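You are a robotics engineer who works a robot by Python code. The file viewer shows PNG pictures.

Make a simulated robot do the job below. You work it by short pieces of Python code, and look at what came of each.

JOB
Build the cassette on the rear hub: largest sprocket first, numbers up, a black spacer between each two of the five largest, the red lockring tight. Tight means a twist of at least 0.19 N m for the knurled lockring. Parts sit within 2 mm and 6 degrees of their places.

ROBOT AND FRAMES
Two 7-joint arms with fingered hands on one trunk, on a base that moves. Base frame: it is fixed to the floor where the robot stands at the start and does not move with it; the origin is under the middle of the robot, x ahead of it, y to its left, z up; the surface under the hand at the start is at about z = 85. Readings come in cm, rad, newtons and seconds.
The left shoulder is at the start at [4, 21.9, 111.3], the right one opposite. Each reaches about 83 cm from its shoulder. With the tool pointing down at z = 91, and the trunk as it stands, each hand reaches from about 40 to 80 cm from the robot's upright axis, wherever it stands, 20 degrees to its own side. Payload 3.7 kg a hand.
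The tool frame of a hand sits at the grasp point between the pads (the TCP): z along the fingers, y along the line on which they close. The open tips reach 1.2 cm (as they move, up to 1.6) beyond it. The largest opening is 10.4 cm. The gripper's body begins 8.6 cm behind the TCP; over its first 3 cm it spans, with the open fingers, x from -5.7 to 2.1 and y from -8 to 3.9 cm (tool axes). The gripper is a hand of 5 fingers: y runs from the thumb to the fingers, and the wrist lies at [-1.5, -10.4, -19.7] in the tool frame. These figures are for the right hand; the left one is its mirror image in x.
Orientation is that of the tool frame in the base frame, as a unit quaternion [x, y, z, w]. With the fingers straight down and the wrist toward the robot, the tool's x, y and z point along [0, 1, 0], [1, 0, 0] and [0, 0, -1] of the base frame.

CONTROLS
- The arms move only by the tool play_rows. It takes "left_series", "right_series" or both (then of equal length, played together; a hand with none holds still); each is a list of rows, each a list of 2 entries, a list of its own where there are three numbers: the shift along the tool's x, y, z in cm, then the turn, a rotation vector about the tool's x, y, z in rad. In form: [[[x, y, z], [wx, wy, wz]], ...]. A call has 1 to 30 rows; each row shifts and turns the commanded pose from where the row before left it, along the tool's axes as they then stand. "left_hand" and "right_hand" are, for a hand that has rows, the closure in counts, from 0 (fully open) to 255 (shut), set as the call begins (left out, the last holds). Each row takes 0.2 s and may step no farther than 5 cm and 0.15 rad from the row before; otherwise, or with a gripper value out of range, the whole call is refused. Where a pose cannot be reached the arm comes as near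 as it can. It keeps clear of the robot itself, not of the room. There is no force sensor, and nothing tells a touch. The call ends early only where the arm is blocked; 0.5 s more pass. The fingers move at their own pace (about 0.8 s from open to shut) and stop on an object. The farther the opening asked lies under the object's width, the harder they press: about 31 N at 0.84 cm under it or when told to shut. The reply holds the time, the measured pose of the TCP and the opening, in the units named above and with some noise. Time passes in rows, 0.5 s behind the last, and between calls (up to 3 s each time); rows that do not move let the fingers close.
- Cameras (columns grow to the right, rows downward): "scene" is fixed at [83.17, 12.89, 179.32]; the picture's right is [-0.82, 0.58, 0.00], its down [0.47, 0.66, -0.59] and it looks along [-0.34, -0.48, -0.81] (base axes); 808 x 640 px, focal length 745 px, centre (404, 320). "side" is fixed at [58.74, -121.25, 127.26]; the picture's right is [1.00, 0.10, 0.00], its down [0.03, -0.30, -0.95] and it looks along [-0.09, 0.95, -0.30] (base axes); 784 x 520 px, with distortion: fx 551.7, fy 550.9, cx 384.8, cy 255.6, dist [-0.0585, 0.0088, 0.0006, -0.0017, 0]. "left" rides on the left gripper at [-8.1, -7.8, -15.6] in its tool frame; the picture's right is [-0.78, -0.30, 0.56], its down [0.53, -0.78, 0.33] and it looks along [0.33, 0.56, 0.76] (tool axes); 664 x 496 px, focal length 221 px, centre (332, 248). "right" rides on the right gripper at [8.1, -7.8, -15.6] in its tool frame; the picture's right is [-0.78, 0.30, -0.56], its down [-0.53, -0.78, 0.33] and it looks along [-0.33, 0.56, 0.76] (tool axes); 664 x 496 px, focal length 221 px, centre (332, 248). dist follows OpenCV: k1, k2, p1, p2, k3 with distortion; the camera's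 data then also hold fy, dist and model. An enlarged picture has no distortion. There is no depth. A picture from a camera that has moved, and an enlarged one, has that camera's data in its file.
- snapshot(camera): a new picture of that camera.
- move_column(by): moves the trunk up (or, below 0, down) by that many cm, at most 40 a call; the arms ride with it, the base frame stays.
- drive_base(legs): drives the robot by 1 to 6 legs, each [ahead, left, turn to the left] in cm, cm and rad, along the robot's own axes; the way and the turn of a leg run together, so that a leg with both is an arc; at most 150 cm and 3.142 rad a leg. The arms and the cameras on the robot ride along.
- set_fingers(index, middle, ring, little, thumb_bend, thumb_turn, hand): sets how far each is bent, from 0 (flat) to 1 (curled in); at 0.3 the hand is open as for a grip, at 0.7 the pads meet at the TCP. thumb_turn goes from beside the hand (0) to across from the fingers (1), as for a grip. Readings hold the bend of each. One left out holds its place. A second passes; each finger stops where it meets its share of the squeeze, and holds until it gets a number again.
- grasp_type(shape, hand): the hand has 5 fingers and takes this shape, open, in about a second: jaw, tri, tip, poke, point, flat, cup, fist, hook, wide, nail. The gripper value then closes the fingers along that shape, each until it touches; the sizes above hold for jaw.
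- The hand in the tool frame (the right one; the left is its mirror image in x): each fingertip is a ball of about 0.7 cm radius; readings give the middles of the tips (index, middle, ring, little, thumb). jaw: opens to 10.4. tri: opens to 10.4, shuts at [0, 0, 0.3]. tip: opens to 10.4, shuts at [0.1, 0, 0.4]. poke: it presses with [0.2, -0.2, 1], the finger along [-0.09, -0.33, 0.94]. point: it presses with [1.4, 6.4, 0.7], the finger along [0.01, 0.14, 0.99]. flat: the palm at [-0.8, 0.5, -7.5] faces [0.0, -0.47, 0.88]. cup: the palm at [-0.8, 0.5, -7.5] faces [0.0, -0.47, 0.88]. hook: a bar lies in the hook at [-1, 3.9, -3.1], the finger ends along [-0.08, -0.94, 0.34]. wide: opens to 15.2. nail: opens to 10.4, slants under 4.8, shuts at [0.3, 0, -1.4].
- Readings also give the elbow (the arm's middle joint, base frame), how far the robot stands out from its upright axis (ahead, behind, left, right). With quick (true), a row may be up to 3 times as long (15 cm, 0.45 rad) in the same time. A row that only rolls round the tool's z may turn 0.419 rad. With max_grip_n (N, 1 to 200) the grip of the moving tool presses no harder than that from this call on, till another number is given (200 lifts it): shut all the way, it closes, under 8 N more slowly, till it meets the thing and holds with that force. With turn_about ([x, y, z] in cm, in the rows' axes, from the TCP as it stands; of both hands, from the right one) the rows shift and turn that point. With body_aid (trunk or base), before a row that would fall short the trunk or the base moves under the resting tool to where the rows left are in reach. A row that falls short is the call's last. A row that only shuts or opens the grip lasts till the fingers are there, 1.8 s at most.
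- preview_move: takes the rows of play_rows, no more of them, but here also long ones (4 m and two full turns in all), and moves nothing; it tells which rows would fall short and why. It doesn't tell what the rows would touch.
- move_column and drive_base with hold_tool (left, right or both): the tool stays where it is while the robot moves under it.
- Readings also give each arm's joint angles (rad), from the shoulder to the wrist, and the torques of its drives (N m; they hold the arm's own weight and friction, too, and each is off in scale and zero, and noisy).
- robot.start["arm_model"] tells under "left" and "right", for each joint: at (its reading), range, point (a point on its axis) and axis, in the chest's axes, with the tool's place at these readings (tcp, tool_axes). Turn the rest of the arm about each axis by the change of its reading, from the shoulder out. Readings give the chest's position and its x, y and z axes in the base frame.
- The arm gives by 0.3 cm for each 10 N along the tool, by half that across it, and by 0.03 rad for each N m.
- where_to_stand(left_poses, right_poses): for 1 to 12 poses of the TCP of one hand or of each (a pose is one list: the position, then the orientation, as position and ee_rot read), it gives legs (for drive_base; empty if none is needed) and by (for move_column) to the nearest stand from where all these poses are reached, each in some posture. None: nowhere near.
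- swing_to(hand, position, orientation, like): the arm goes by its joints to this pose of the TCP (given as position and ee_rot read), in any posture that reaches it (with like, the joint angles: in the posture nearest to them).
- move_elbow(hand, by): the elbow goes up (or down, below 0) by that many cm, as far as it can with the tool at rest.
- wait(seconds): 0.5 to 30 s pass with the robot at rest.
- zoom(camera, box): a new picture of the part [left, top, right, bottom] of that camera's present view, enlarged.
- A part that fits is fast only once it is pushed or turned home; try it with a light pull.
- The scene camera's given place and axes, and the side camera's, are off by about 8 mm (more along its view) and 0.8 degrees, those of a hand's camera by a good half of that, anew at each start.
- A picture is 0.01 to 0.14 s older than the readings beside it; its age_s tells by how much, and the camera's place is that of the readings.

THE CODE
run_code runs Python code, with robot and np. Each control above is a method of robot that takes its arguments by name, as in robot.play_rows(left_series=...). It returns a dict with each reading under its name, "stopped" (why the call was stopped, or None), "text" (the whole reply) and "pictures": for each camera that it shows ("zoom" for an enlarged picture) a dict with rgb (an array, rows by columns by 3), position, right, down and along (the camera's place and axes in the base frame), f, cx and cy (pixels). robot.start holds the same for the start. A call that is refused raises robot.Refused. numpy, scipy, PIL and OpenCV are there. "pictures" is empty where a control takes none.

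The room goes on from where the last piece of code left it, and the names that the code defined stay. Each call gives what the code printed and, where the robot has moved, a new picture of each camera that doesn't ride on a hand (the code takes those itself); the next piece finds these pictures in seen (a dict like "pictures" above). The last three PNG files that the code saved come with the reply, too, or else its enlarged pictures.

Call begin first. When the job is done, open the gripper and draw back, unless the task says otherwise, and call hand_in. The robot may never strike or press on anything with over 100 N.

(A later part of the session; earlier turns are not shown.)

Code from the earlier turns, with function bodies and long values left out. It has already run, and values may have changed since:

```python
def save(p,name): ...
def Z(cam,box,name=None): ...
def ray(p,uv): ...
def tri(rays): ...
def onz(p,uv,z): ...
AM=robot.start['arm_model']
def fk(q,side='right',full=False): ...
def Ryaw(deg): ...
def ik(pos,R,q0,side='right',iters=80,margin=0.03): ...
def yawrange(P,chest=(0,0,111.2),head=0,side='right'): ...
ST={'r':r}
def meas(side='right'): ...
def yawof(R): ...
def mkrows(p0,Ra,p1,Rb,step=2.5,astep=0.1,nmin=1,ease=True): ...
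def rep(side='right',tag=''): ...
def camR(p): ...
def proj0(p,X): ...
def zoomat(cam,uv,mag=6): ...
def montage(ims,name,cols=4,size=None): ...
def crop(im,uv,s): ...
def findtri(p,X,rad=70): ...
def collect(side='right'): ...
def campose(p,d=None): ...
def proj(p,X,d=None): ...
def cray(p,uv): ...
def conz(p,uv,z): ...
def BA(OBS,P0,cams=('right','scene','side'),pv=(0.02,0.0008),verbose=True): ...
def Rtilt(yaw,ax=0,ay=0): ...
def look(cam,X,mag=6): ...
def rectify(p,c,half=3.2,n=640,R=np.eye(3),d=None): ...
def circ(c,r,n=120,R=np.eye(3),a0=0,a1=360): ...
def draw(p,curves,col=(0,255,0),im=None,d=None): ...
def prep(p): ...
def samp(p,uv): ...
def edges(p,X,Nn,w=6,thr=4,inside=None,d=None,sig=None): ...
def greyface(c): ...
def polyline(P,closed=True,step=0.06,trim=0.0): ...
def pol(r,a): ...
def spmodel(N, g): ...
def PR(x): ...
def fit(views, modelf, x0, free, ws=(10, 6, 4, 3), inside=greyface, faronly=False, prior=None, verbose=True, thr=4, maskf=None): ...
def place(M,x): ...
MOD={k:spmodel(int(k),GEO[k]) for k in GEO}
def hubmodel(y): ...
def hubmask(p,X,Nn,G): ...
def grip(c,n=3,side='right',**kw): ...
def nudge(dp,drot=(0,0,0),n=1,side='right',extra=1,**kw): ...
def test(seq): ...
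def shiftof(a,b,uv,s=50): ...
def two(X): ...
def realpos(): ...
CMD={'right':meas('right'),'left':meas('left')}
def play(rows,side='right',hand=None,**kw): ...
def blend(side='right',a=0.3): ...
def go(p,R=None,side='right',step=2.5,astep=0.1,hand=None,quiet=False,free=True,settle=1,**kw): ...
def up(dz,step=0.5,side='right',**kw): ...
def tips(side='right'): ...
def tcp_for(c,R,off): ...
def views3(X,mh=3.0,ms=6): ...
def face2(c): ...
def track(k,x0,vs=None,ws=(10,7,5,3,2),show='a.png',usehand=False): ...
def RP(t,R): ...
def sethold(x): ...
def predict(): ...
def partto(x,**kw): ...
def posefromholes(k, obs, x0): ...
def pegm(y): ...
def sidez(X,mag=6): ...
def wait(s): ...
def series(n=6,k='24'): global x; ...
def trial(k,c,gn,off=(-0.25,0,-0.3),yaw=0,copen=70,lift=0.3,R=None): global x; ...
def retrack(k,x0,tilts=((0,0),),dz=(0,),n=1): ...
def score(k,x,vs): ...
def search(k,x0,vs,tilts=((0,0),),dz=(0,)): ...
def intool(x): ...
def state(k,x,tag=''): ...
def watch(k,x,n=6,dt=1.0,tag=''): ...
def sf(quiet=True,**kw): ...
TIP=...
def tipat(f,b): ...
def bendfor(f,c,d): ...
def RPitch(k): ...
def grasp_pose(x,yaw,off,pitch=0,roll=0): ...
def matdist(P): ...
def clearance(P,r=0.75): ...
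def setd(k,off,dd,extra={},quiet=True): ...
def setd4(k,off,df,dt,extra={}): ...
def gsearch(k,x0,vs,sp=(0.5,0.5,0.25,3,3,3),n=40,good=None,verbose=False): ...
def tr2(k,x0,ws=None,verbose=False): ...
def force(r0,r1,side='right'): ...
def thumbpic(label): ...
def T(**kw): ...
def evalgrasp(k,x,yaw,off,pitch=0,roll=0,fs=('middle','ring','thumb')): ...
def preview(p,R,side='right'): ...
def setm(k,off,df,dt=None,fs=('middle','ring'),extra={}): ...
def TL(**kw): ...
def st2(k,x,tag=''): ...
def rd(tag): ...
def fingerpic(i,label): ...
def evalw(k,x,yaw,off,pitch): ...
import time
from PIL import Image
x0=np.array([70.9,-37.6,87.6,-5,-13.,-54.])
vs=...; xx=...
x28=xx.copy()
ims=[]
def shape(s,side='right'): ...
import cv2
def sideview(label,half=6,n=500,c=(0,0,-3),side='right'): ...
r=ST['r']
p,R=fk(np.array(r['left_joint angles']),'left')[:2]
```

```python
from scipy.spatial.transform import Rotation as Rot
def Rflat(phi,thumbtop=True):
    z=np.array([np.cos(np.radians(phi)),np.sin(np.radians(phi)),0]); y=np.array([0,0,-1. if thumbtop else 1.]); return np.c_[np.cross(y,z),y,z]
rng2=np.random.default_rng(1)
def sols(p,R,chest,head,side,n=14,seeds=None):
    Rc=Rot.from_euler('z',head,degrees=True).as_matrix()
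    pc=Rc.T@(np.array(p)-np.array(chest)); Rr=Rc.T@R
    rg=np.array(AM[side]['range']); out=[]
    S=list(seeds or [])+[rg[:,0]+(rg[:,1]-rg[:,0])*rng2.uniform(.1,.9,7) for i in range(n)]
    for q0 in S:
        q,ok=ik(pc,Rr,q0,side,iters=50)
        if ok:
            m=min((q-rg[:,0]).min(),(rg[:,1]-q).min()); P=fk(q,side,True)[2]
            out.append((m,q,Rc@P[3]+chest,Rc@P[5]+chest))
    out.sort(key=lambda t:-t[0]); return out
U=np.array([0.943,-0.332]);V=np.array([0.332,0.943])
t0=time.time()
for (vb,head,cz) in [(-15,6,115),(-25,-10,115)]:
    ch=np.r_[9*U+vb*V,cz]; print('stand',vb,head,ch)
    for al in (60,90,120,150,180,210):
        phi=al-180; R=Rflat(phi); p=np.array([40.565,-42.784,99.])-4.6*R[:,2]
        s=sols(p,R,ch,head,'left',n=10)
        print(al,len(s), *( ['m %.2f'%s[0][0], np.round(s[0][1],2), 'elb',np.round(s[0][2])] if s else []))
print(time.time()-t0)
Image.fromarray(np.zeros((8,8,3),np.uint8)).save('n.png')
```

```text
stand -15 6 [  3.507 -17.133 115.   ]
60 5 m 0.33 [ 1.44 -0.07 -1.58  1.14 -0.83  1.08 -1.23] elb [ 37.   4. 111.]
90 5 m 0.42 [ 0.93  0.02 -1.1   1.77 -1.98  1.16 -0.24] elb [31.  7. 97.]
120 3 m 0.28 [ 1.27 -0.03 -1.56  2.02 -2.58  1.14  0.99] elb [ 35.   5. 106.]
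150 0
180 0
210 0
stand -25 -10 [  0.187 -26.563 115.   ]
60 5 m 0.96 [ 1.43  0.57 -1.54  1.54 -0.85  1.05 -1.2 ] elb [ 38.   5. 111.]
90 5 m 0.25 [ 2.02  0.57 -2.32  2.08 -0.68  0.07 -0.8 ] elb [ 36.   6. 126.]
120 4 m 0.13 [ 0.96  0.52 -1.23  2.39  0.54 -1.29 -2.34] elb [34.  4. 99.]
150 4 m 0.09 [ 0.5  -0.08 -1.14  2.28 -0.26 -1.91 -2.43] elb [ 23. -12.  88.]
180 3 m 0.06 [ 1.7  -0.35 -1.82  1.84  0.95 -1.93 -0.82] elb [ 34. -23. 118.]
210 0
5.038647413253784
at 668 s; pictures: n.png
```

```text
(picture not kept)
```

```python
r=ST['r'];CH=np.array(r['chest position']);HD=np.degrees(r['robot x, y, heading'][2])
print({k:(np.round(np.array(v),2).tolist()) for k,v in TIP.items()} if isinstance(TIP,dict) else TIP)
off=np.array([0.15,-3.5,-0.35])
qr=np.array(r['right_joint angles'])
for ps in (50,60,70,80):
    p,R=grasp_pose(x28,ps,off)
    s=sols(p,R,CH,HD,'right',n=4,seeds=[qr])
    T=np.array([[0.65,3.5,0.45],[-1.1,4.4,.45],[-2.75,2.9,0],[-4.2,4.4,-1.3],[0,-3.3,0.3]])
    W=p+T@R.T
    print(ps,np.round(p,2),len(s),*(['m %.2f'%s[0][0],np.round(s[0][1],2),np.round(s[0][2])] if s else []),[np.round(clearance(w),2) if np.isscalar(clearance(w)) else clearance(w) for w in W], np.round(W[:,2],2))
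HO=np.array([52,-30,97.])
for al in (60,75,90,105,120):
    R=Rflat(al-180)
    for nm,c in (('ho',HO),('hub',np.array([40.565,-42.784,99.]))):
        s=sols(c-4.6*R[:,2],R,CH,HD,'left',n=10)
        print(nm,al,len(s), *( ['m %.2f'%s[0][0], np.round(s[0][1],2), 'elb',np.round(s[0][2])] if s else []))
Image.fromarray(np.zeros((8,8,3),np.uint8)).save('n.png')
```

```text
{'index': [[0.99, 8.63, -1.29], [0.82, 7.26, -0.39], [0.72, 6.57, -0.01], [0.6, 5.88, 0.3], [0.6, 5.33, 0.39], [0.58, 4.66, 0.44], [0.59, 3.98, 0.43], [0.6, 3.35, 0.45], [0.6, 2.7, 0.45], [0.6, 2.03, 0.45]], 'middle': [[-1.14, 9.16, -0.73], [-1.1, 7.62, 0.1], [-1.08, 6.83, 0.35], [-1.08, 5.9, 0.43], [-1.1, 5.33, 0.36], [-1.1, 4.62, 0.39], [-1.1, 4.0, 0.42], [-1.1, 3.35, 0.4], [-1.1, 2.7, 0.4], [-1.1, 2.03, 0.4]], 'ring': [[-3.0, 8.7, -1.3], [-2.96, 7.34, -0.49], [-2.85, 6.66, -0.2], [-2.72, 5.97, 0.01], [-2.7, 5.3, 0.02], [-2.7, 4.7, 0.01], [-2.75, 4.03, 0.01], [-2.72, 3.4, 0.0], [-2.72, 2.75, 0.0], [-2.72, 2.1, 0.0]], 'thumb': [[0.1, -7.56, -0.61], [0.1, -6.7, -0.23], [0.08, -6.32, -0.03], [0.03, -5.93, 0.17], [0.03, -5.31, 0.3], [0.0, -4.66, 0.31], [0.0, -4.05, 0.33], [0.0, -3.45, 0.3], [0.0, -2.8, 0.33], [0.0, -2.15, 0.35]]}
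50 [ 73.1  -34.84  87.93] 4 m 0.91 [ 0.82  0.81 -0.49  1.01 -1.63  1.07  2.09] [ 34. -43. 104.] [np.float64(1.29), np.float64(1.7), np.float64(2.08), np.float64(3.82), np.float64(0.23)] [88.07 88.48 88.86 90.6  87.01]
60 [ 72.62 -34.47  87.84] 4 m 0.81 [ 1.12  0.92 -1.15  0.92  2.05 -0.95 -1.32] [ 35. -45. 109.] [np.float64(1.09), np.float64(1.53), np.float64(2.0), np.float64(3.75), np.float64(0.23)] [87.87 88.31 88.78 90.53 87.01]
70 [ 72.09 -34.18  87.73] 3 m 0.78 [ 1.25  0.89 -1.39  0.82 -0.89  1.04  1.58] [ 37. -44. 111.] [np.float64(0.85), np.float64(1.31), np.float64(1.87), np.float64(3.61), np.float64(0.22)] [87.63 88.09 88.65 90.39 87.  ]
80 [ 71.52 -33.99  87.61] 3 m 0.67 [ 1.19  0.82 -1.15  0.7   2.06 -1.24 -1.69] [ 38. -43. 110.] [np.float64(0.6), np.float64(1.06), np.float64(1.7), np.float64(3.42), np.float64(0.22)] [87.38 87.84 88.48 90.2  87.  ]
ho 60 0
hub 60 0
ho 75 6 m 0.27 [ 1.31 -0.13 -1.51  0.99 -1.04  0.95 -1.11] elb [ 40.  18. 110.]
hub 75 0
ho 90 5 m 0.40 [ 1.28 -0.01 -1.53  1.36 -1.46  0.69 -0.51] elb [ 40.  22. 109.]
hub 90 1 m 0.03 [ 1.02 -0.37 -1.35  1.37 -2.1   0.92 -0.1 ] elb [ 35.  10. 103.]
ho 105 7 m 0.20 [ 1.87 -0.2  -2.22  1.59  0.08 -0.12 -1.2 ] elb [ 40.  16. 125.]
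hub 105 0
ho 120 5 m 0.34 [ 1.15 -0.06 -1.53  1.7   0.59 -0.93 -2.4 ] elb [ 38.  20. 105.]
hub 120 0
at 668 s; pictures: n.png
```

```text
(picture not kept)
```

```python
HUBC=np.array([40.565,-42.784,99.])
p28,R28=grasp_pose(x28,55,off)
def best(s): return round(s[0][0],2) if s else None
for vb in (-8,-14,-20,-26):
    for head in (-15,-5,5,15):
        ch=np.r_[9.5*U+vb*V,115]
        a=best(sols(p28,R28,ch,head,'right',n=3,seeds=[qr]))
        L=[]
        for al in (60,75,90):
            R=Rflat(al-180); L.append(best(sols(HUBC-4.6*R[:,2],R,ch,head,'left',n=2,seeds=[np.array([1.3,0.2,-1.5,1.4,-1.2,0.9,-0.8])])))
        print(vb,head,np.round(ch,1),'pick',a,'hub',L)
Image.fromarray(np.zeros((8,8,3),np.uint8)).save('n.png')
```

```text
-8 -15 [  6.3 -10.7 115. ] pick None hub [np.float64(0.67), np.float64(0.73), np.float64(0.54)]
-8 -5 [  6.3 -10.7 115. ] pick 0.77 hub [np.float64(0.43), np.float64(0.53), np.float64(0.53)]
-8 5 [  6.3 -10.7 115. ] pick 1.04 hub [np.float64(0.18), np.float64(0.32), np.float64(0.34)]
-8 15 [  6.3 -10.7 115. ] pick 1.15 hub [None, np.float64(0.11), np.float64(0.17)]
-14 -15 [  4.3 -16.4 115. ] pick None hub [np.float64(0.83), np.float64(0.64), np.float64(0.43)]
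-14 -5 [  4.3 -16.4 115. ] pick 0.66 hub [np.float64(0.59), np.float64(0.7), np.float64(0.58)]
-14 5 [  4.3 -16.4 115. ] pick 0.99 hub [np.float64(0.34), np.float64(0.48), np.float64(0.52)]
-14 15 [  4.3 -16.4 115. ] pick 1.11 hub [np.float64(0.08), np.float64(0.27), np.float64(0.34)]
-20 -15 [  2.3 -22.  115. ] pick None hub [np.float64(0.87), np.float64(0.59), np.float64(0.36)]
-20 -5 [  2.3 -22.  115. ] pick 0.43 hub [np.float64(0.73), np.float64(0.76), np.float64(0.51)]
-20 5 [  2.3 -22.  115. ] pick 0.87 hub [np.float64(0.47), np.float64(0.63), np.float64(0.66)]
-20 15 [  2.3 -22.  115. ] pick 1.13 hub [np.float64(0.21), np.float64(0.4), np.float64(0.5)]
-26 -15 [  0.3 -27.7 115. ] pick None hub [np.float64(0.85), np.float64(0.57), np.float64(0.33)]
-26 -5 [  0.3 -27.7 115. ] pick None hub [np.float64(0.81), np.float64(0.74), np.float64(0.48)]
-26 5 [  0.3 -27.7 115. ] pick 0.67 hub [np.float64(0.59), np.float64(0.76), np.float64(0.64)]
-26 15 [  0.3 -27.7 115. ] pick 1.0 hub [np.float64(0.32), np.float64(0.52), np.float64(0.64)]
at 668 s; pictures: n.png
```

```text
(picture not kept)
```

```python
a=robot.snapshot(camera='scene')['pictures']['scene']; a['cam']='scene'
b=robot.snapshot(camera='side')['pictures']['side']; b['cam']='side'
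for uv,z in (((98,418),0),((60,470),0),((78,212),88),((0,243),88),((165,190),88)):
    print('side',uv,z,conz(b,np.array(uv,float),z))
for uv,z in (((768,135),0),((768,135),40),((768,135),80),((808,55),40),((808,55),80),((545,30),0),((375,70),0)):
    print('scene',uv,z,conz(a,np.array(uv,float),z))
Image.fromarray(b['rgb']).resize((1568,1040)).save('b.png')
l=robot.snapshot(camera='left')['pictures']['left'];rr=robot.snapshot(camera='right')['pictures']['right']
montage([l['rgb'],rr['rgb']],'m.png',cols=2)
```

```text
side (98, 418) 0 [-73.167  54.877   0.   ]
side (60, 470) 0 [-68.094  24.749   0.   ]
side (78, 212) 88 [-54.144  37.708  88.   ]
side (0, 243) 88 [-52.378   3.318  88.   ]
side (165, 190) 88 [-44.092  74.848  88.   ]
scene (768, 135) 0 [-145.979  -84.799    0.   ]
scene (768, 135) 40 [-94.8   -63.048  40.   ]
scene (768, 135) 80 [-43.62  -41.298  80.   ]
scene (808, 55) 40 [-135.125  -80.243   40.   ]
scene (808, 55) 80 [-72.379 -53.56   80.   ]
scene (545, 30) 0 [-123.519 -180.387    0.   ]
scene (375, 70) 0 [ -51.193 -198.543    0.   ]
at 672 s; pictures: b.png, m.png
```

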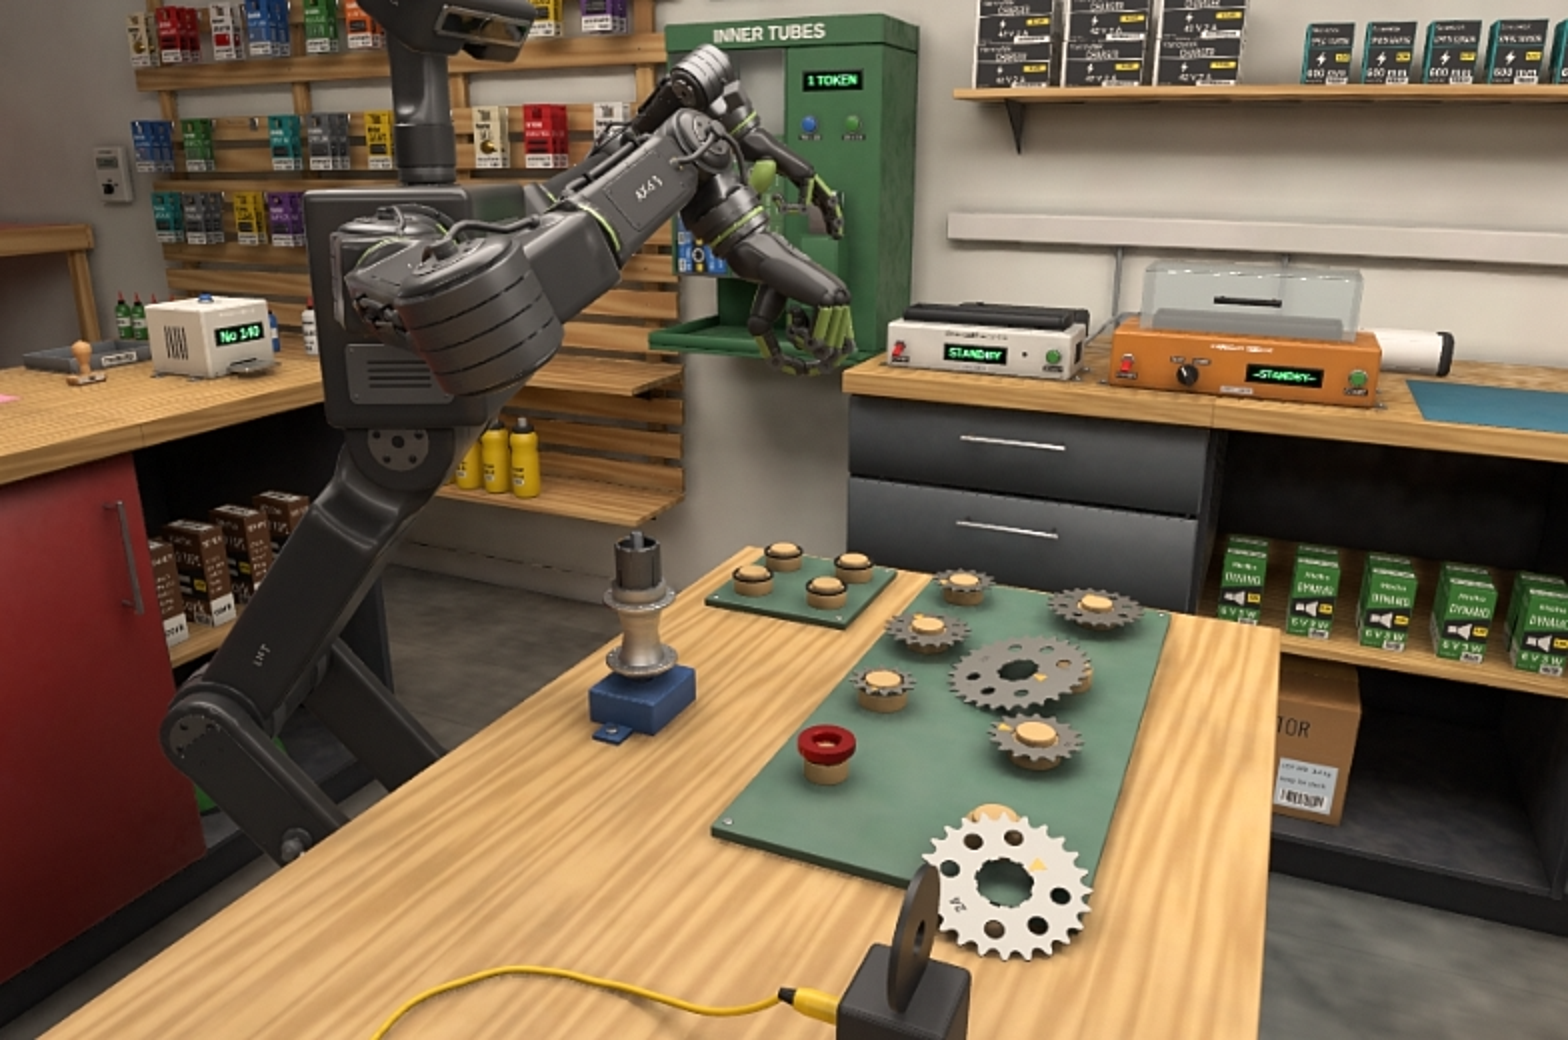

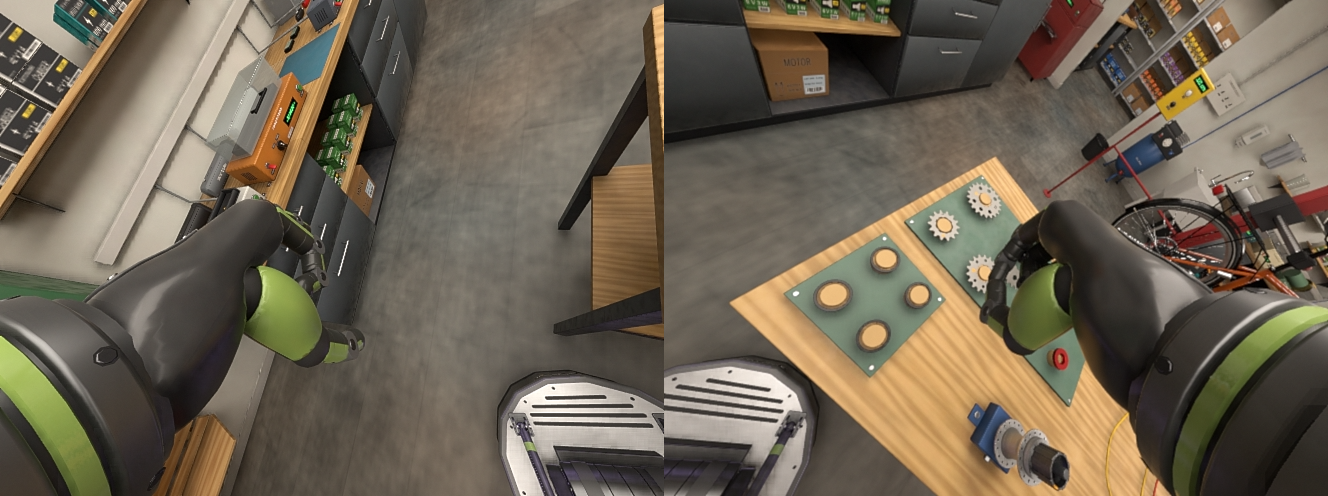

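```python
def resync():
    for s in ('left','right'):
        p,R=meas(s)[:2]; CMD[s]=(np.array(p,float),np.array(R,float))
def drive_to(xy,head_deg,**kw):
    bx,by,h=ST['r']['robot x, y, heading']; d=np.array(xy)-[bx,by]
    legs=[[float(d[0]*np.cos(h)+d[1]*np.sin(h)),float(-d[0]*np.sin(h)+d[1]*np.cos(h)),0.]]
    dh=np.radians(head_deg)-h
    if abs(dh)>0.01: legs.append([0,0,float(dh)])
    ST['r']=robot.drive_base(legs=legs,**kw); resync(); r=ST['r']
    print(r['stopped'],r['robot x, y, heading'],r['chest position'],r['right_position'],r['left_position'])
shape('jaw'); grip(120,4)
drive_to(9.2*U-24*V,10)
wait(1); resync()
im=sideview('jaw')
p,R=meas()[:2]
T=p+np.array(ST['r']['right_fingertips'])@R.T
v=look('scene',p,6); w=look('side',p,6)
ims=[]
for vv in (v,w):
    i=vv['rgb'].copy()
    for u in proj(vv,T): cv2.circle(i,(int(u[0]),int(u[1])),int(0.7*vv['f']/np.linalg.norm(p-vv['position'])),(255,0,0),1)
    ims.append(i)
montage(ims,'m.png',cols=2)
```

```text
None [0.73, -25.59, 0.177] [0.55, -25.52, 117.45] [46.2, -42.91, 107.93] [36.99, 6.69, 117.93]
jaw [[0.57, 3.55, 0.39], [-1.15, 3.53, 0.43], [-2.72, 3.58, 0.09], [-4.35, 3.69, -1.17], [0.02, -3.47, 0.28]] [0.48, 0.49, 0.48, 0.49, 0.49, 1.0] 5.58
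at 680 s; pictures: scene, side, m.png
```

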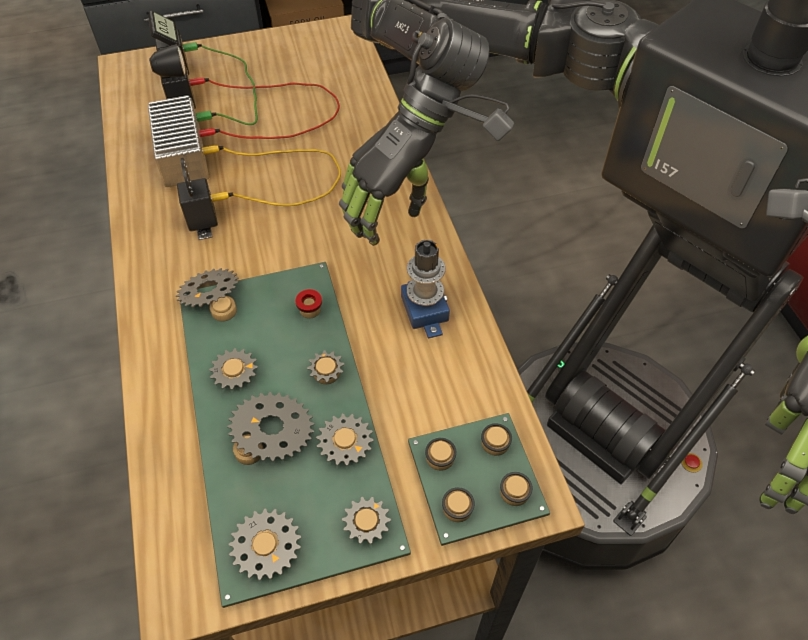

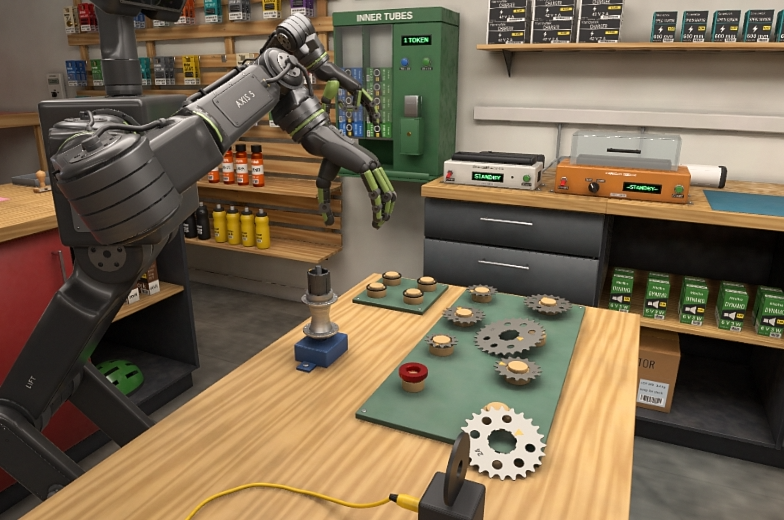

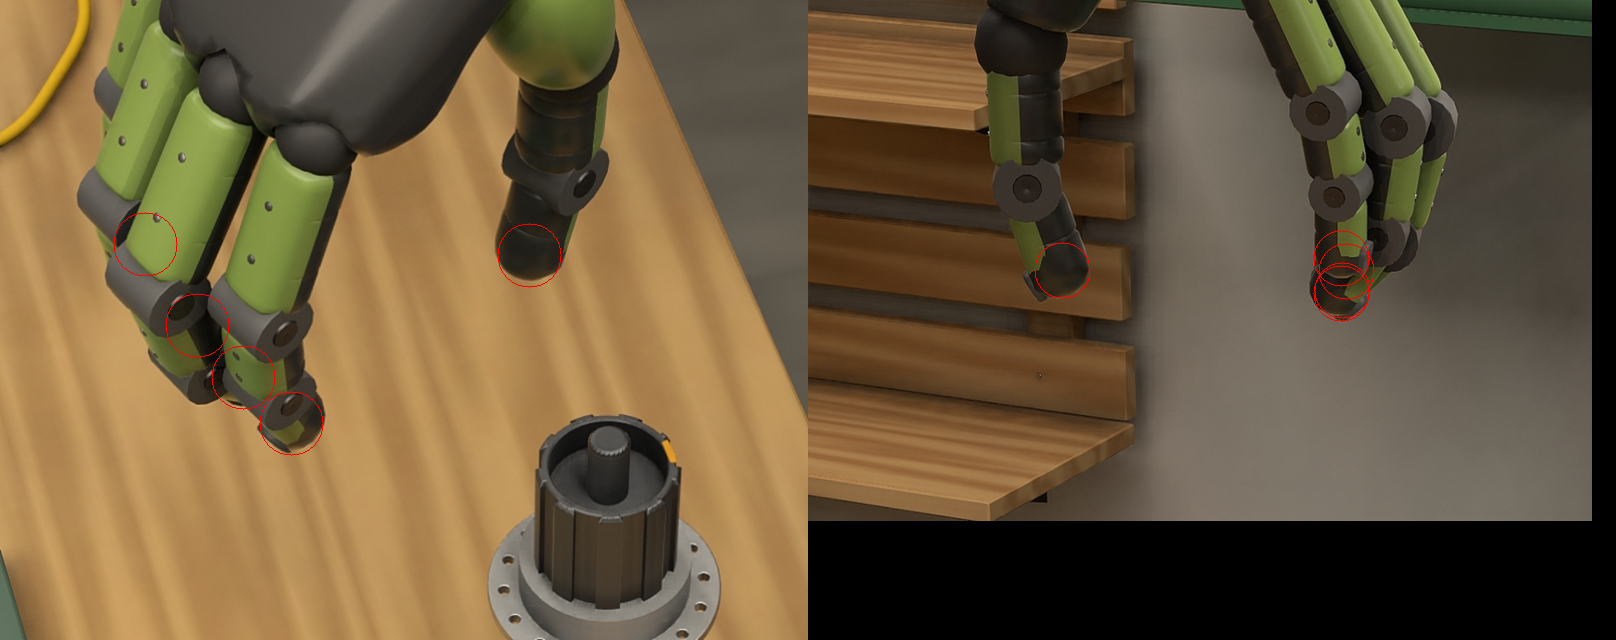

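```python
r=ST['r'];CH=np.array(r['chest position']);HD=np.degrees(r['robot x, y, heading'][2])
qL0=np.array([1.3,0.2,-1.5,1.4,-1.2,0.9,-0.8])
for al in (60,75,90,105):
    R=Rflat(al-180)
    for nm,c in (('ho',np.array([51,-31,97.])),('hub',HUBC)):
        s=sols(c-4.6*R[:,2],R,CH,HD,'left',n=0,seeds=[qL0])
        print(nm,al,len(s), *( ['m %.2f'%s[0][0], np.round(s[0][1],2), 'elb',np.round(s[0][2])] if s else []))
R=Rflat(-105); pw=np.array([50,-16,108.])
s=sols(pw,R,CH,HD,'left',n=0,seeds=[qL0]); print(s)
shape('tri','left')
def swing(side,p,R,like=None):
    kw={} if like is None else dict(like=[float(a) for a in like])
    ST['r']=robot.swing_to(hand=side,position=[float(a) for a in p],orientation=[float(a) for a in Rot.from_matrix(R).as_quat()],**kw)
    r=ST['r']; CMD[side]=(np.array(p,float),R.copy()); print(r['stopped'],r[side+'_position'],r[side+'_joint angles'],r[side+'_elbow'])
swing('left',pw,R,s[0][1])
grip(190,4,side='left')
r=ST['r'];print(r['left_fingertips'],r['left_width'],r['chest position'])
v=look('scene',pw,3); w=look('side',pw,4)
montage([v['rgb'],w['rgb']],'m.png',cols=2)
```

```text
ho 60 0
hub 60 1 m 0.39 [ 1.3  -0.01 -1.39  1.07 -1.    1.31 -1.34] elb [ 31.   0. 109.]
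ho 75 1 m 0.59 [ 1.29  0.19 -1.34  0.92 -0.98  1.33 -1.43] elb [ 30.   6. 109.]
hub 75 1 m 0.58 [ 1.29  0.18 -1.44  1.45 -1.14  0.98 -0.97] elb [ 30.   6. 109.]
ho 90 1 m 0.79 [ 1.25  0.39 -1.39  1.35 -1.1   0.98 -1.06] elb [ 27.  12. 108.]
hub 90 1 m 0.69 [ 1.36  0.28 -1.59  1.75 -1.41  0.66 -0.47] elb [ 29.   9. 111.]
ho 105 1 m 0.86 [ 1.31  0.51 -1.54  1.66 -1.36  0.65 -0.57] elb [ 25.  15. 110.]
hub 105 1 m 0.55 [ 1.45  0.28 -1.72  1.97 -2.08  0.56  0.41] elb [ 30.   9. 113.]
[(np.float64(0.4900729616070436), array([ 1.435,  0.468, -1.272,  1.136, -0.881,  1.517, -1.324]), array([ 26.784,  14.427, 114.101]), array([ 53.651,   3.447, 118.44 ]))]
None [50.07, -15.93, 107.95] [1.456, 0.487, -1.29, 1.15, -0.859, 1.513, -1.323] [26.65, 14.73, 114.2]
[[-0.92, 1.98, 0.36], [0.95, 2.0, 0.4], [2.55, -0.72, -5.49], [3.6, -0.8, -6.11], [0.0, -2.08, 0.35]] 2.7 [0.72, -25.75, 117.1]
at 688 s; pictures: scene, side, m.png
```

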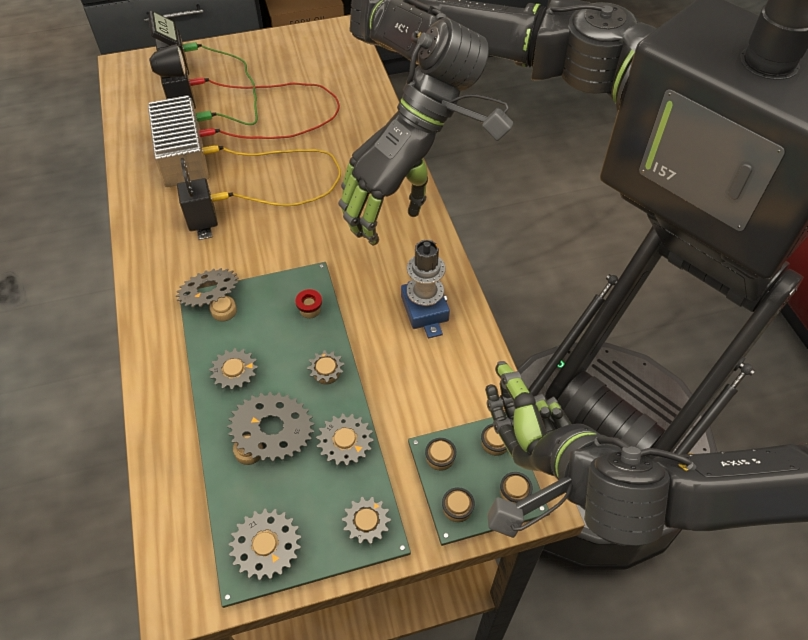

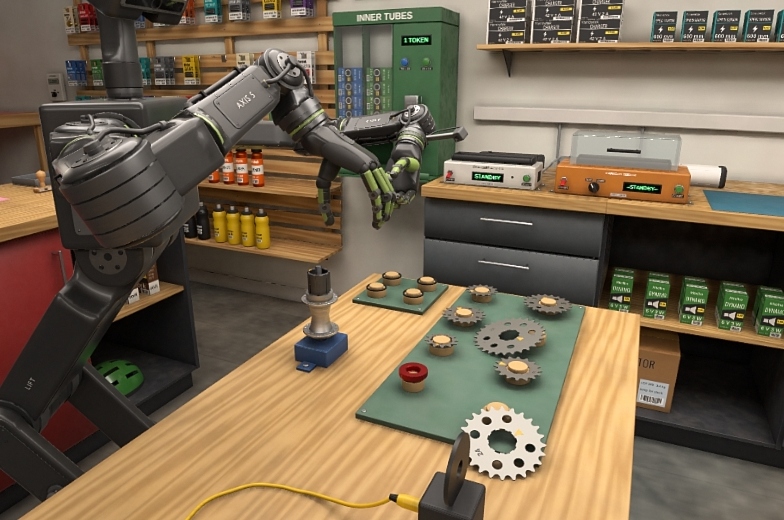

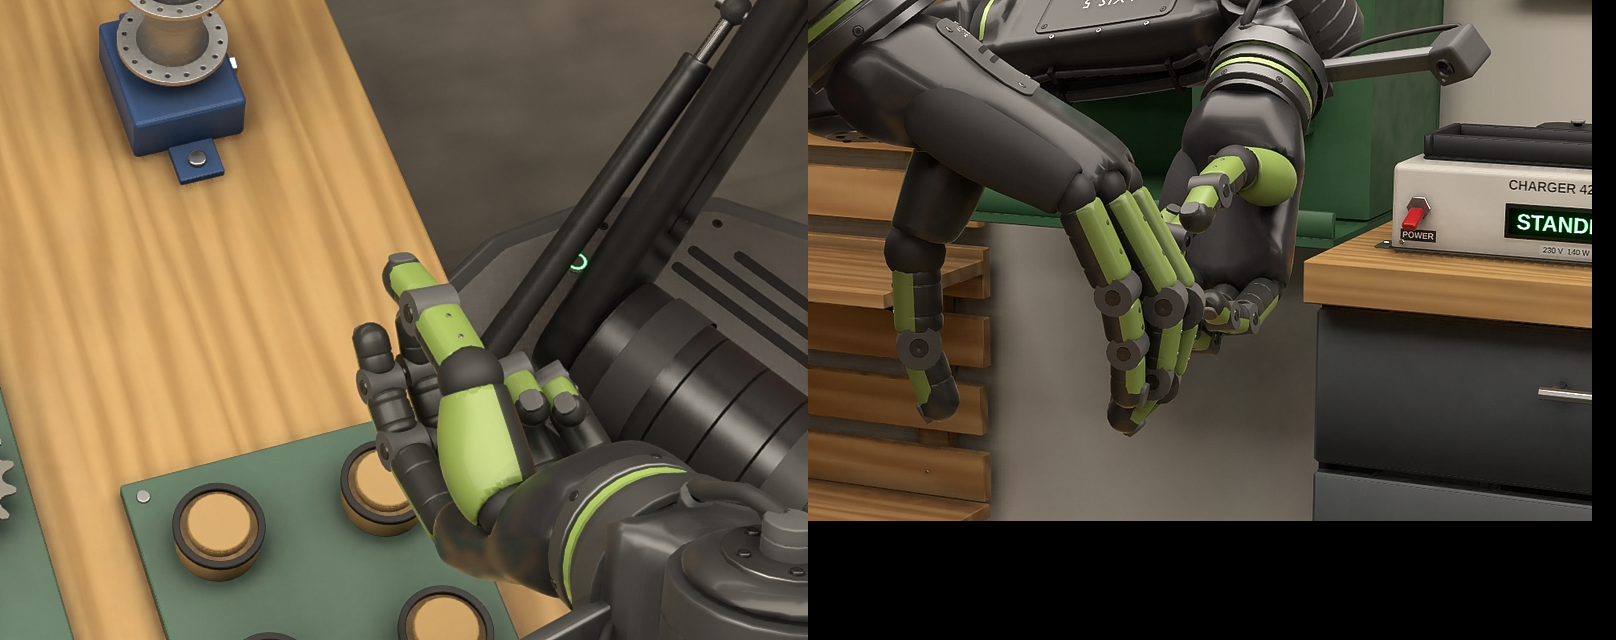

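```python
def armclear(side='right'):
    r=ST['r'];Rc=np.array(r['chest axes']).T;P=fk(np.array(r[side+'_joint angles']),side,True)[2]@Rc.T+np.array(r['chest position'])
    H=np.array([40.565,-42.784,100.4]);out=[]
    for a,b in ((P[1],P[3]),(P[3],P[5])):
        t=np.clip((H-a)@(b-a)/((b-a)@(b-a)),0,1);out.append(round(float(np.linalg.norm(a+t*(b-a)-H)),1))
    return out,r[side+'_elbow']
sf(index=.48,middle=.42,ring=.535,little=.40,thumb_bend=.51,thumb_turn=1,hand='right') if False else None
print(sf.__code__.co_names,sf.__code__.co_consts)
sf(index=.48,middle=.42,ring=.535,little=.40,thumb_bend=.51,thumb_turn=1); wait(1)
print(ST['r']['right_fingertips'],ST['r']['right_bend'])
p28,R28=grasp_pose(x28,55,off)
go(np.array([62,-42,104.]),Ryaw(30)); print(armclear())
go(p28-6*R28[:,2],R28); print(armclear())
go(p28-2.5*R28[:,2],R28); print(armclear())
xx,vs=st2('28',x28,'above')
montage([vs[0]['rgb'],vs[1]['rgb']],'m.png',cols=2)
```

```text
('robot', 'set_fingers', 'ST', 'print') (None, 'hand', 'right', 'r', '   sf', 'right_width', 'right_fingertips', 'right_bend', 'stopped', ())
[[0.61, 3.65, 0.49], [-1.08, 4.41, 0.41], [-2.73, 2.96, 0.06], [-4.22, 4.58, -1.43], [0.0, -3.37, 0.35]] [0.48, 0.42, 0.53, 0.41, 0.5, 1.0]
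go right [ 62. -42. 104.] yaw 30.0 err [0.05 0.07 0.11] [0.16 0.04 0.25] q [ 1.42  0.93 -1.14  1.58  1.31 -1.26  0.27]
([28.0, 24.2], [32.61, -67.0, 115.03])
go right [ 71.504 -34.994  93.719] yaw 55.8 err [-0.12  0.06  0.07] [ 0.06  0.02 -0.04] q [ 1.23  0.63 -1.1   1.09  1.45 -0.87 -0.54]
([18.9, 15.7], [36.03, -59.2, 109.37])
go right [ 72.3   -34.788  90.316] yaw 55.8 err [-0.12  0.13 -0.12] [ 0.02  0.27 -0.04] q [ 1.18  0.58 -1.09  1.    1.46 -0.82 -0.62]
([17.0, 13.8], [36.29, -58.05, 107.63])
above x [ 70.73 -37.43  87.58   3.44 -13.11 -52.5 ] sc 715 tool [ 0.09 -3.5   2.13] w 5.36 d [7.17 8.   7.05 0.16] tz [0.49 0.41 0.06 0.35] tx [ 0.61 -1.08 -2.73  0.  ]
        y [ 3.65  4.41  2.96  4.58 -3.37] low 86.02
at 696 s; pictures: scene, side, m.png
```

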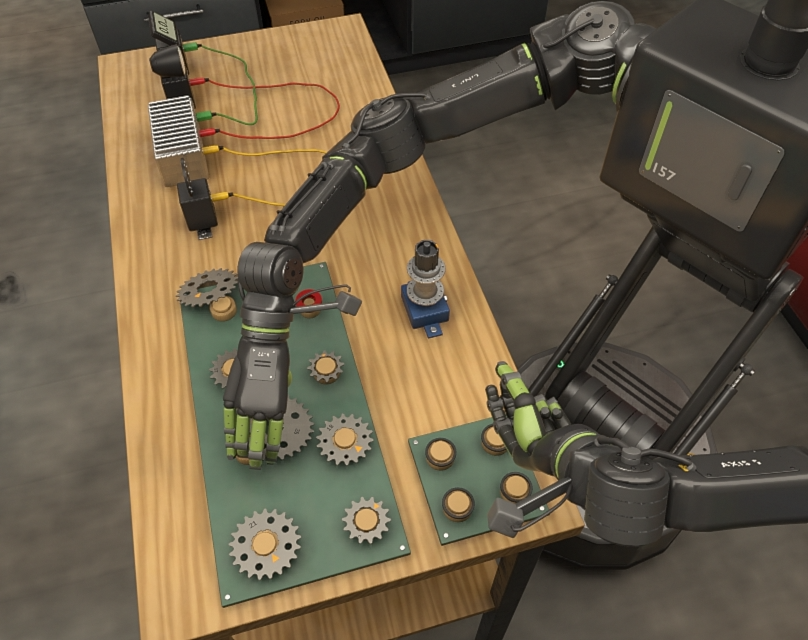

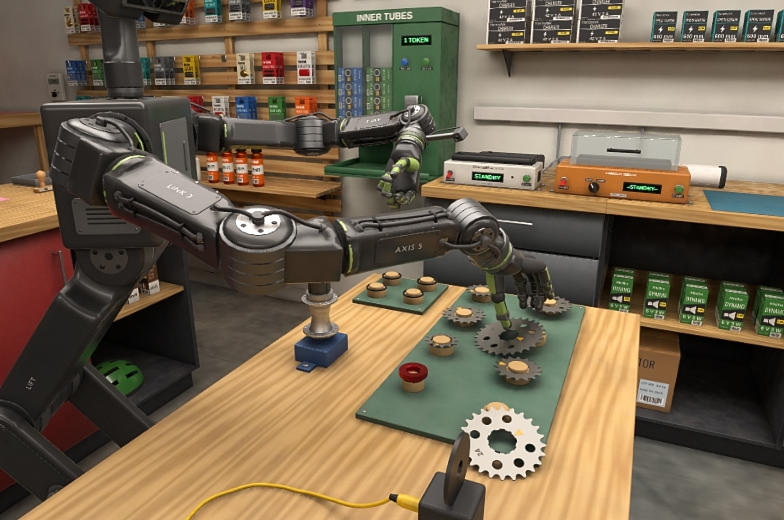

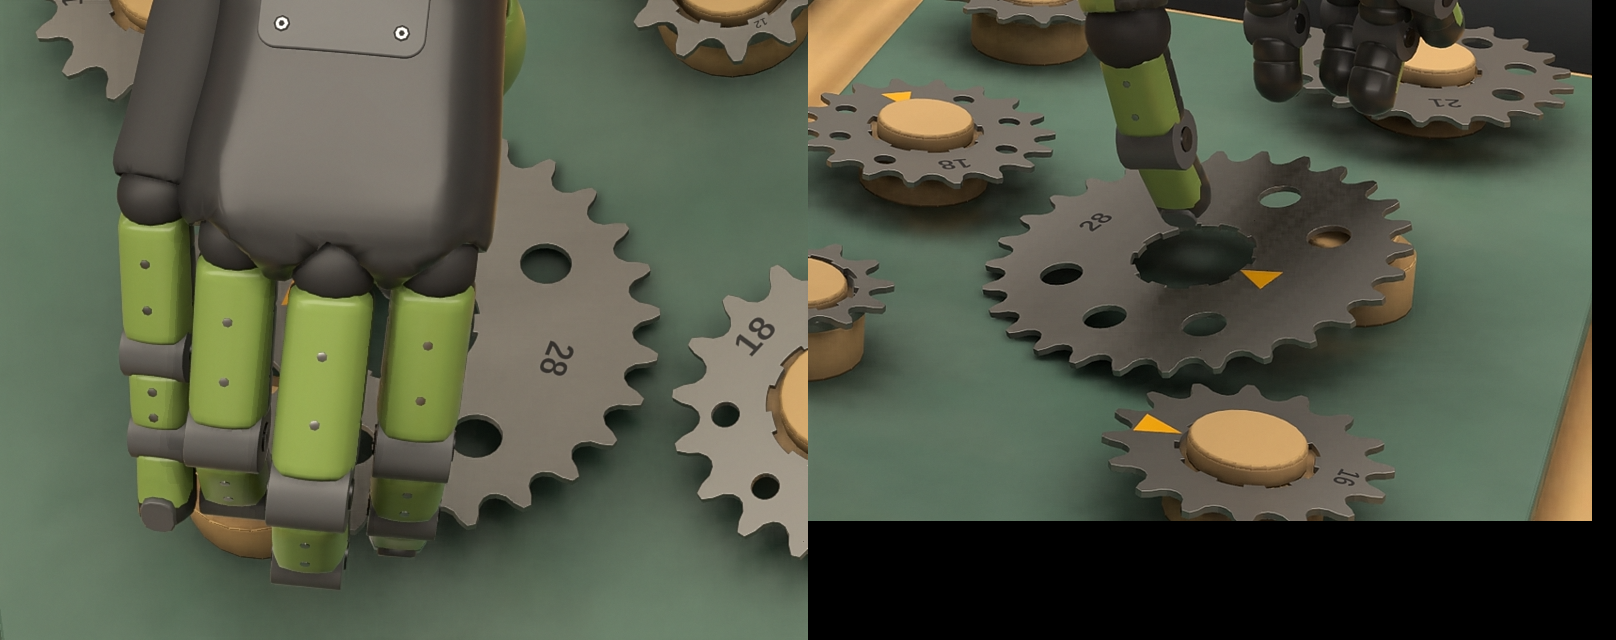

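```python
print([clearance(p28+R28@np.array(t)) for t in ([0.6,2.7,.45],[-2.73,2.0,0.05],[0,-2.6,.33])])
go(p28,R28,step=0.5); print(armclear())
x,vs=st2('28',x28,'down')
def b_of(f,y):
    bs=[.1,.2,.25,.3,.35,.4,.45,.5,.55,.6]; T=np.array(TIP[f]); ys=np.abs(T[:,1])
    ys=np.r_[ys,0.72];bs=bs+[.7]
    return float(np.interp(-abs(y),-ys,bs))
def radial(k,c,df,dt,rb=1.63):
    # df: index/ring tip-centre distance from disc centre, dt: thumb tip-centre distance from centre
    yi=c[1]+np.sqrt(df**2-(0.6-c[0])**2); yr=c[1]+np.sqrt(df**2-(-2.73-c[0])**2); yt=c[1]+dt
    b=dict(index=b_of('index',yi),ring=b_of('ring',yr),thumb_bend=b_of('thumb',yt))
    sf(**b); return b
for df,dt in ((6.75,0.6),(6.5,0.85),(6.3,1.0)):
    print(radial('28',off,df,dt)); x,vs=st2('28',x,'close')
montage([vs[0]['rgb'],vs[1]['rgb']],'m.png',cols=2)
```

```text
[np.float64(1.0588320876698987), np.float64(1.8307634470140925), np.float64(0.32152880594148314)]
go right [ 72.868 -34.642  87.886] yaw 55.8 err [ 0.1   0.04 -0.16] [ 0.02  0.27 -0.04] q [ 1.16  0.53 -1.07  0.9   1.49 -0.79 -0.71]
([15.3, 12.4], [36.62, -56.32, 106.39])
down x [ 70.74 -37.43  87.58   3.47 -13.12 -52.5 ] sc 632 tool [ 0.16 -3.52 -0.4 ] w 5.36 d [7.18 8.02 7.09 0.22] tz [0.49 0.41 0.06 0.35] tx [ 0.61 -1.08 -2.73  0.  ]
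        y [ 3.65  4.41  2.96  4.58 -3.37] low 86.02
{'index': 0.5088474387543773, 'ring': 0.5611722740338321, 'thumb_bend': 0.5423076923076924}
close x [ 70.74 -37.42  87.58   3.47 -13.11 -52.5 ] sc 648 tool [ 0.16 -3.52 -0.4 ] w 4.7 d [6.79 8.02 6.72 0.67] tz [0.43 0.41 0.14 0.25] tx [ 0.61 -1.08 -2.76 -0.01]
        y [ 3.26  4.41  2.54  4.58 -2.87] low 86.02
{'index': 0.5281227409689709, 'ring': 0.5825274321167941, 'thumb_bend': 0.5615384615384615}
close x [ 70.73 -37.43  87.58   3.47 -13.1  -52.5 ] sc 652 tool [ 0.16 -3.52 -0.4 ] w 4.15 d [6.48 8.03 6.54 0.91] tz [0.41 0.41 0.1  0.31] tx [ 0.54 -1.08 -2.69 -0.02]
        y [ 2.95  4.41  2.37  4.58 -2.63] low 86.02
{'index': 0.5435455369464598, 'ring': 0.5997555638570448, 'thumb_bend': 0.573076923076923}
close x [ 70.59 -37.55  87.56   3.97 -12.74 -53.62] sc 643 tool [ 0.2  -3.71 -0.42] w 3.89 d [6.59 8.22 6.51 1.24] tz [0.41 0.41 0.08 0.31] tx [ 0.63 -1.08 -2.67  0.02]
        y [ 2.87  4.41  2.13  4.63 -2.48] low 86.02
at 701 s; pictures: scene, side, m.png
```

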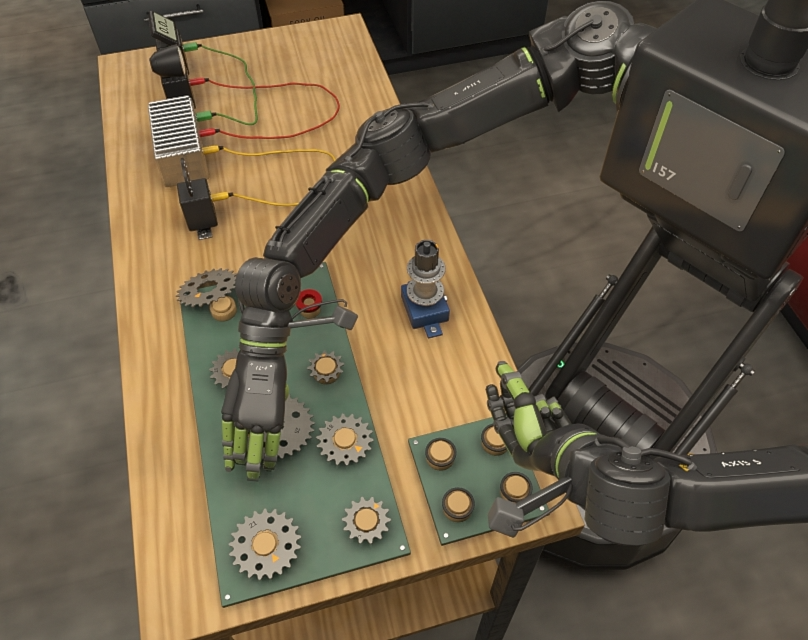

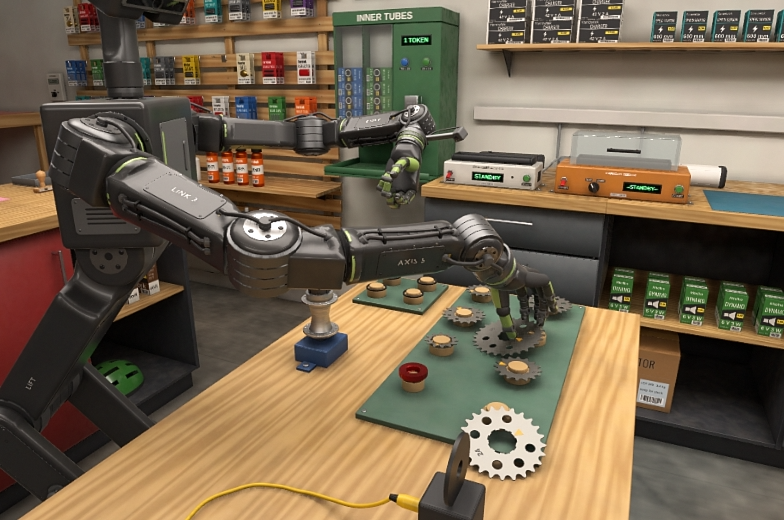

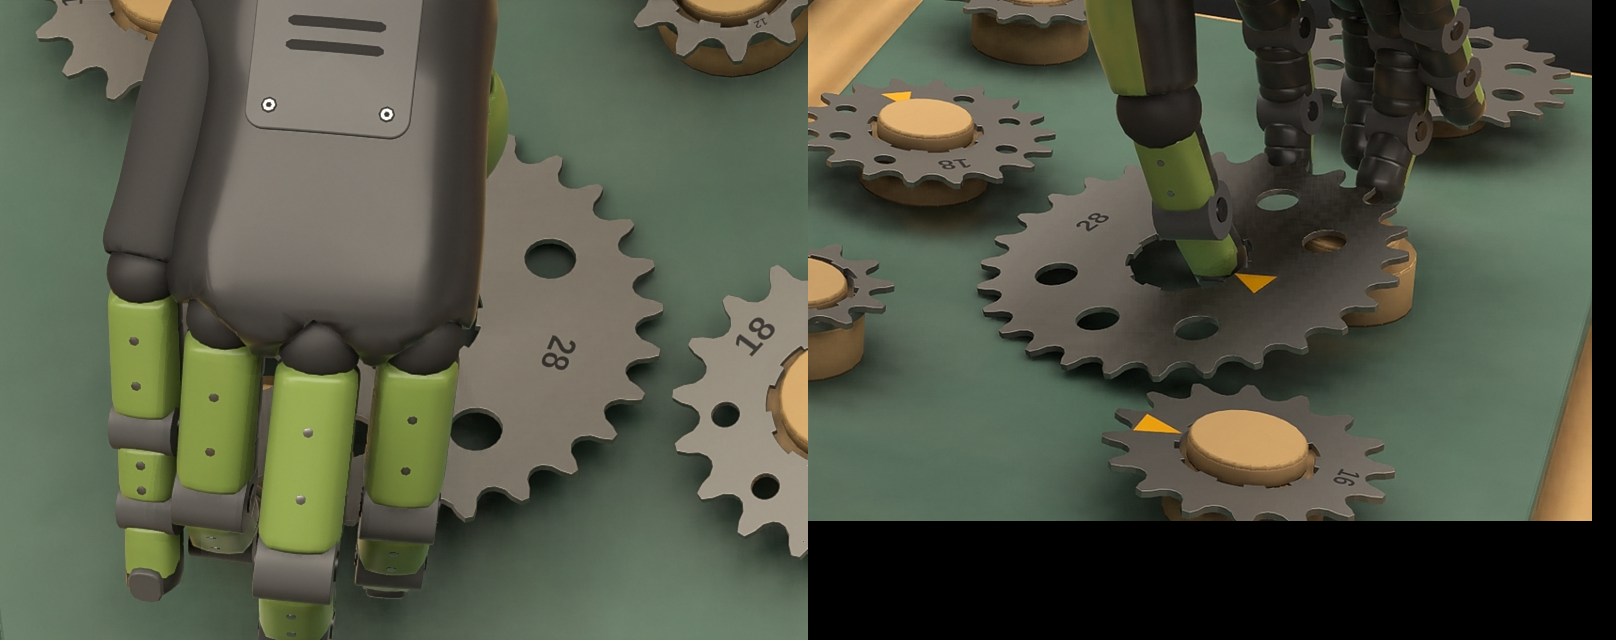

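```python
sf(index=.565,ring=.612,thumb_bend=.585); x,vs=st2('28',x,'close')
wait(1); x,vs=st2('28',x,'w')
sethold(x)
up(0.3,step=0.15); x,vs=st2('28',predict(),'up')
wait(1.5); x,vs=st2('28',x,'w')
print(ST['r']['right_bend'])
montage([vs[0]['rgb'],vs[1]['rgb']],'m.png',cols=2)
```

```text
close x [ 70.78 -37.1   87.92  11.41 -13.36 -55.1 ] sc 473 tool [ 0.26 -3.17 -0.71] w 2.74 d [5.7  7.7  5.97 1.45] tz [0.33 0.41 0.14 0.  ] tx [ 0.49 -1.08 -2.72  0.1 ]
        y [ 2.52  4.41  2.    4.63 -1.73] low 85.96
w x [ 70.76 -37.24  87.96  11.3  -13.54 -55.53] sc 622 tool [ 0.18 -3.29 -0.76] w 2.77 d [5.81 7.8  6.03 1.56] tz [ 0.33  0.41  0.14 -0.01] tx [ 0.49 -1.08 -2.72  0.09]
        y [ 2.52  4.41  2.    4.63 -1.73] low 86.00
   in hand [ 0.18  -3.287 -0.757] normal [-0.07  -0.117 -0.991]
go right [ 72.899 -34.629  88.139] yaw 55.8 err [ 0.02  0.07 -0.02] [0.19 0.   0.1 ] q [ 1.18  0.55 -1.11  0.92  1.52 -0.78 -0.7 ]
up x [ 70.84 -37.12  88.14  12.43 -14.9  -55.42] sc 598 tool [ 0.2  -3.18 -0.62] w 2.76 d [5.71 7.7  5.95 1.46] tz [ 0.33  0.41  0.14 -0.01] tx [ 0.49 -1.08 -2.72  0.09]
        y [ 2.52  4.41  2.    4.63 -1.73] low 86.00
w x [ 70.84 -37.12  88.17  12.59 -15.1  -55.49] sc 593 tool [ 0.19 -3.18 -0.65] w 2.76 d [5.71 7.7  5.94 1.46] tz [ 0.33  0.41  0.14 -0.01] tx [ 0.49 -1.08 -2.72  0.09]
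        y [ 2.52  4.41  2.    4.63 -1.73] low 86.00
[0.57, 0.42, 0.6, 0.41, 0.57, 1.0]
at 706 s; pictures: scene, side, m.png
```

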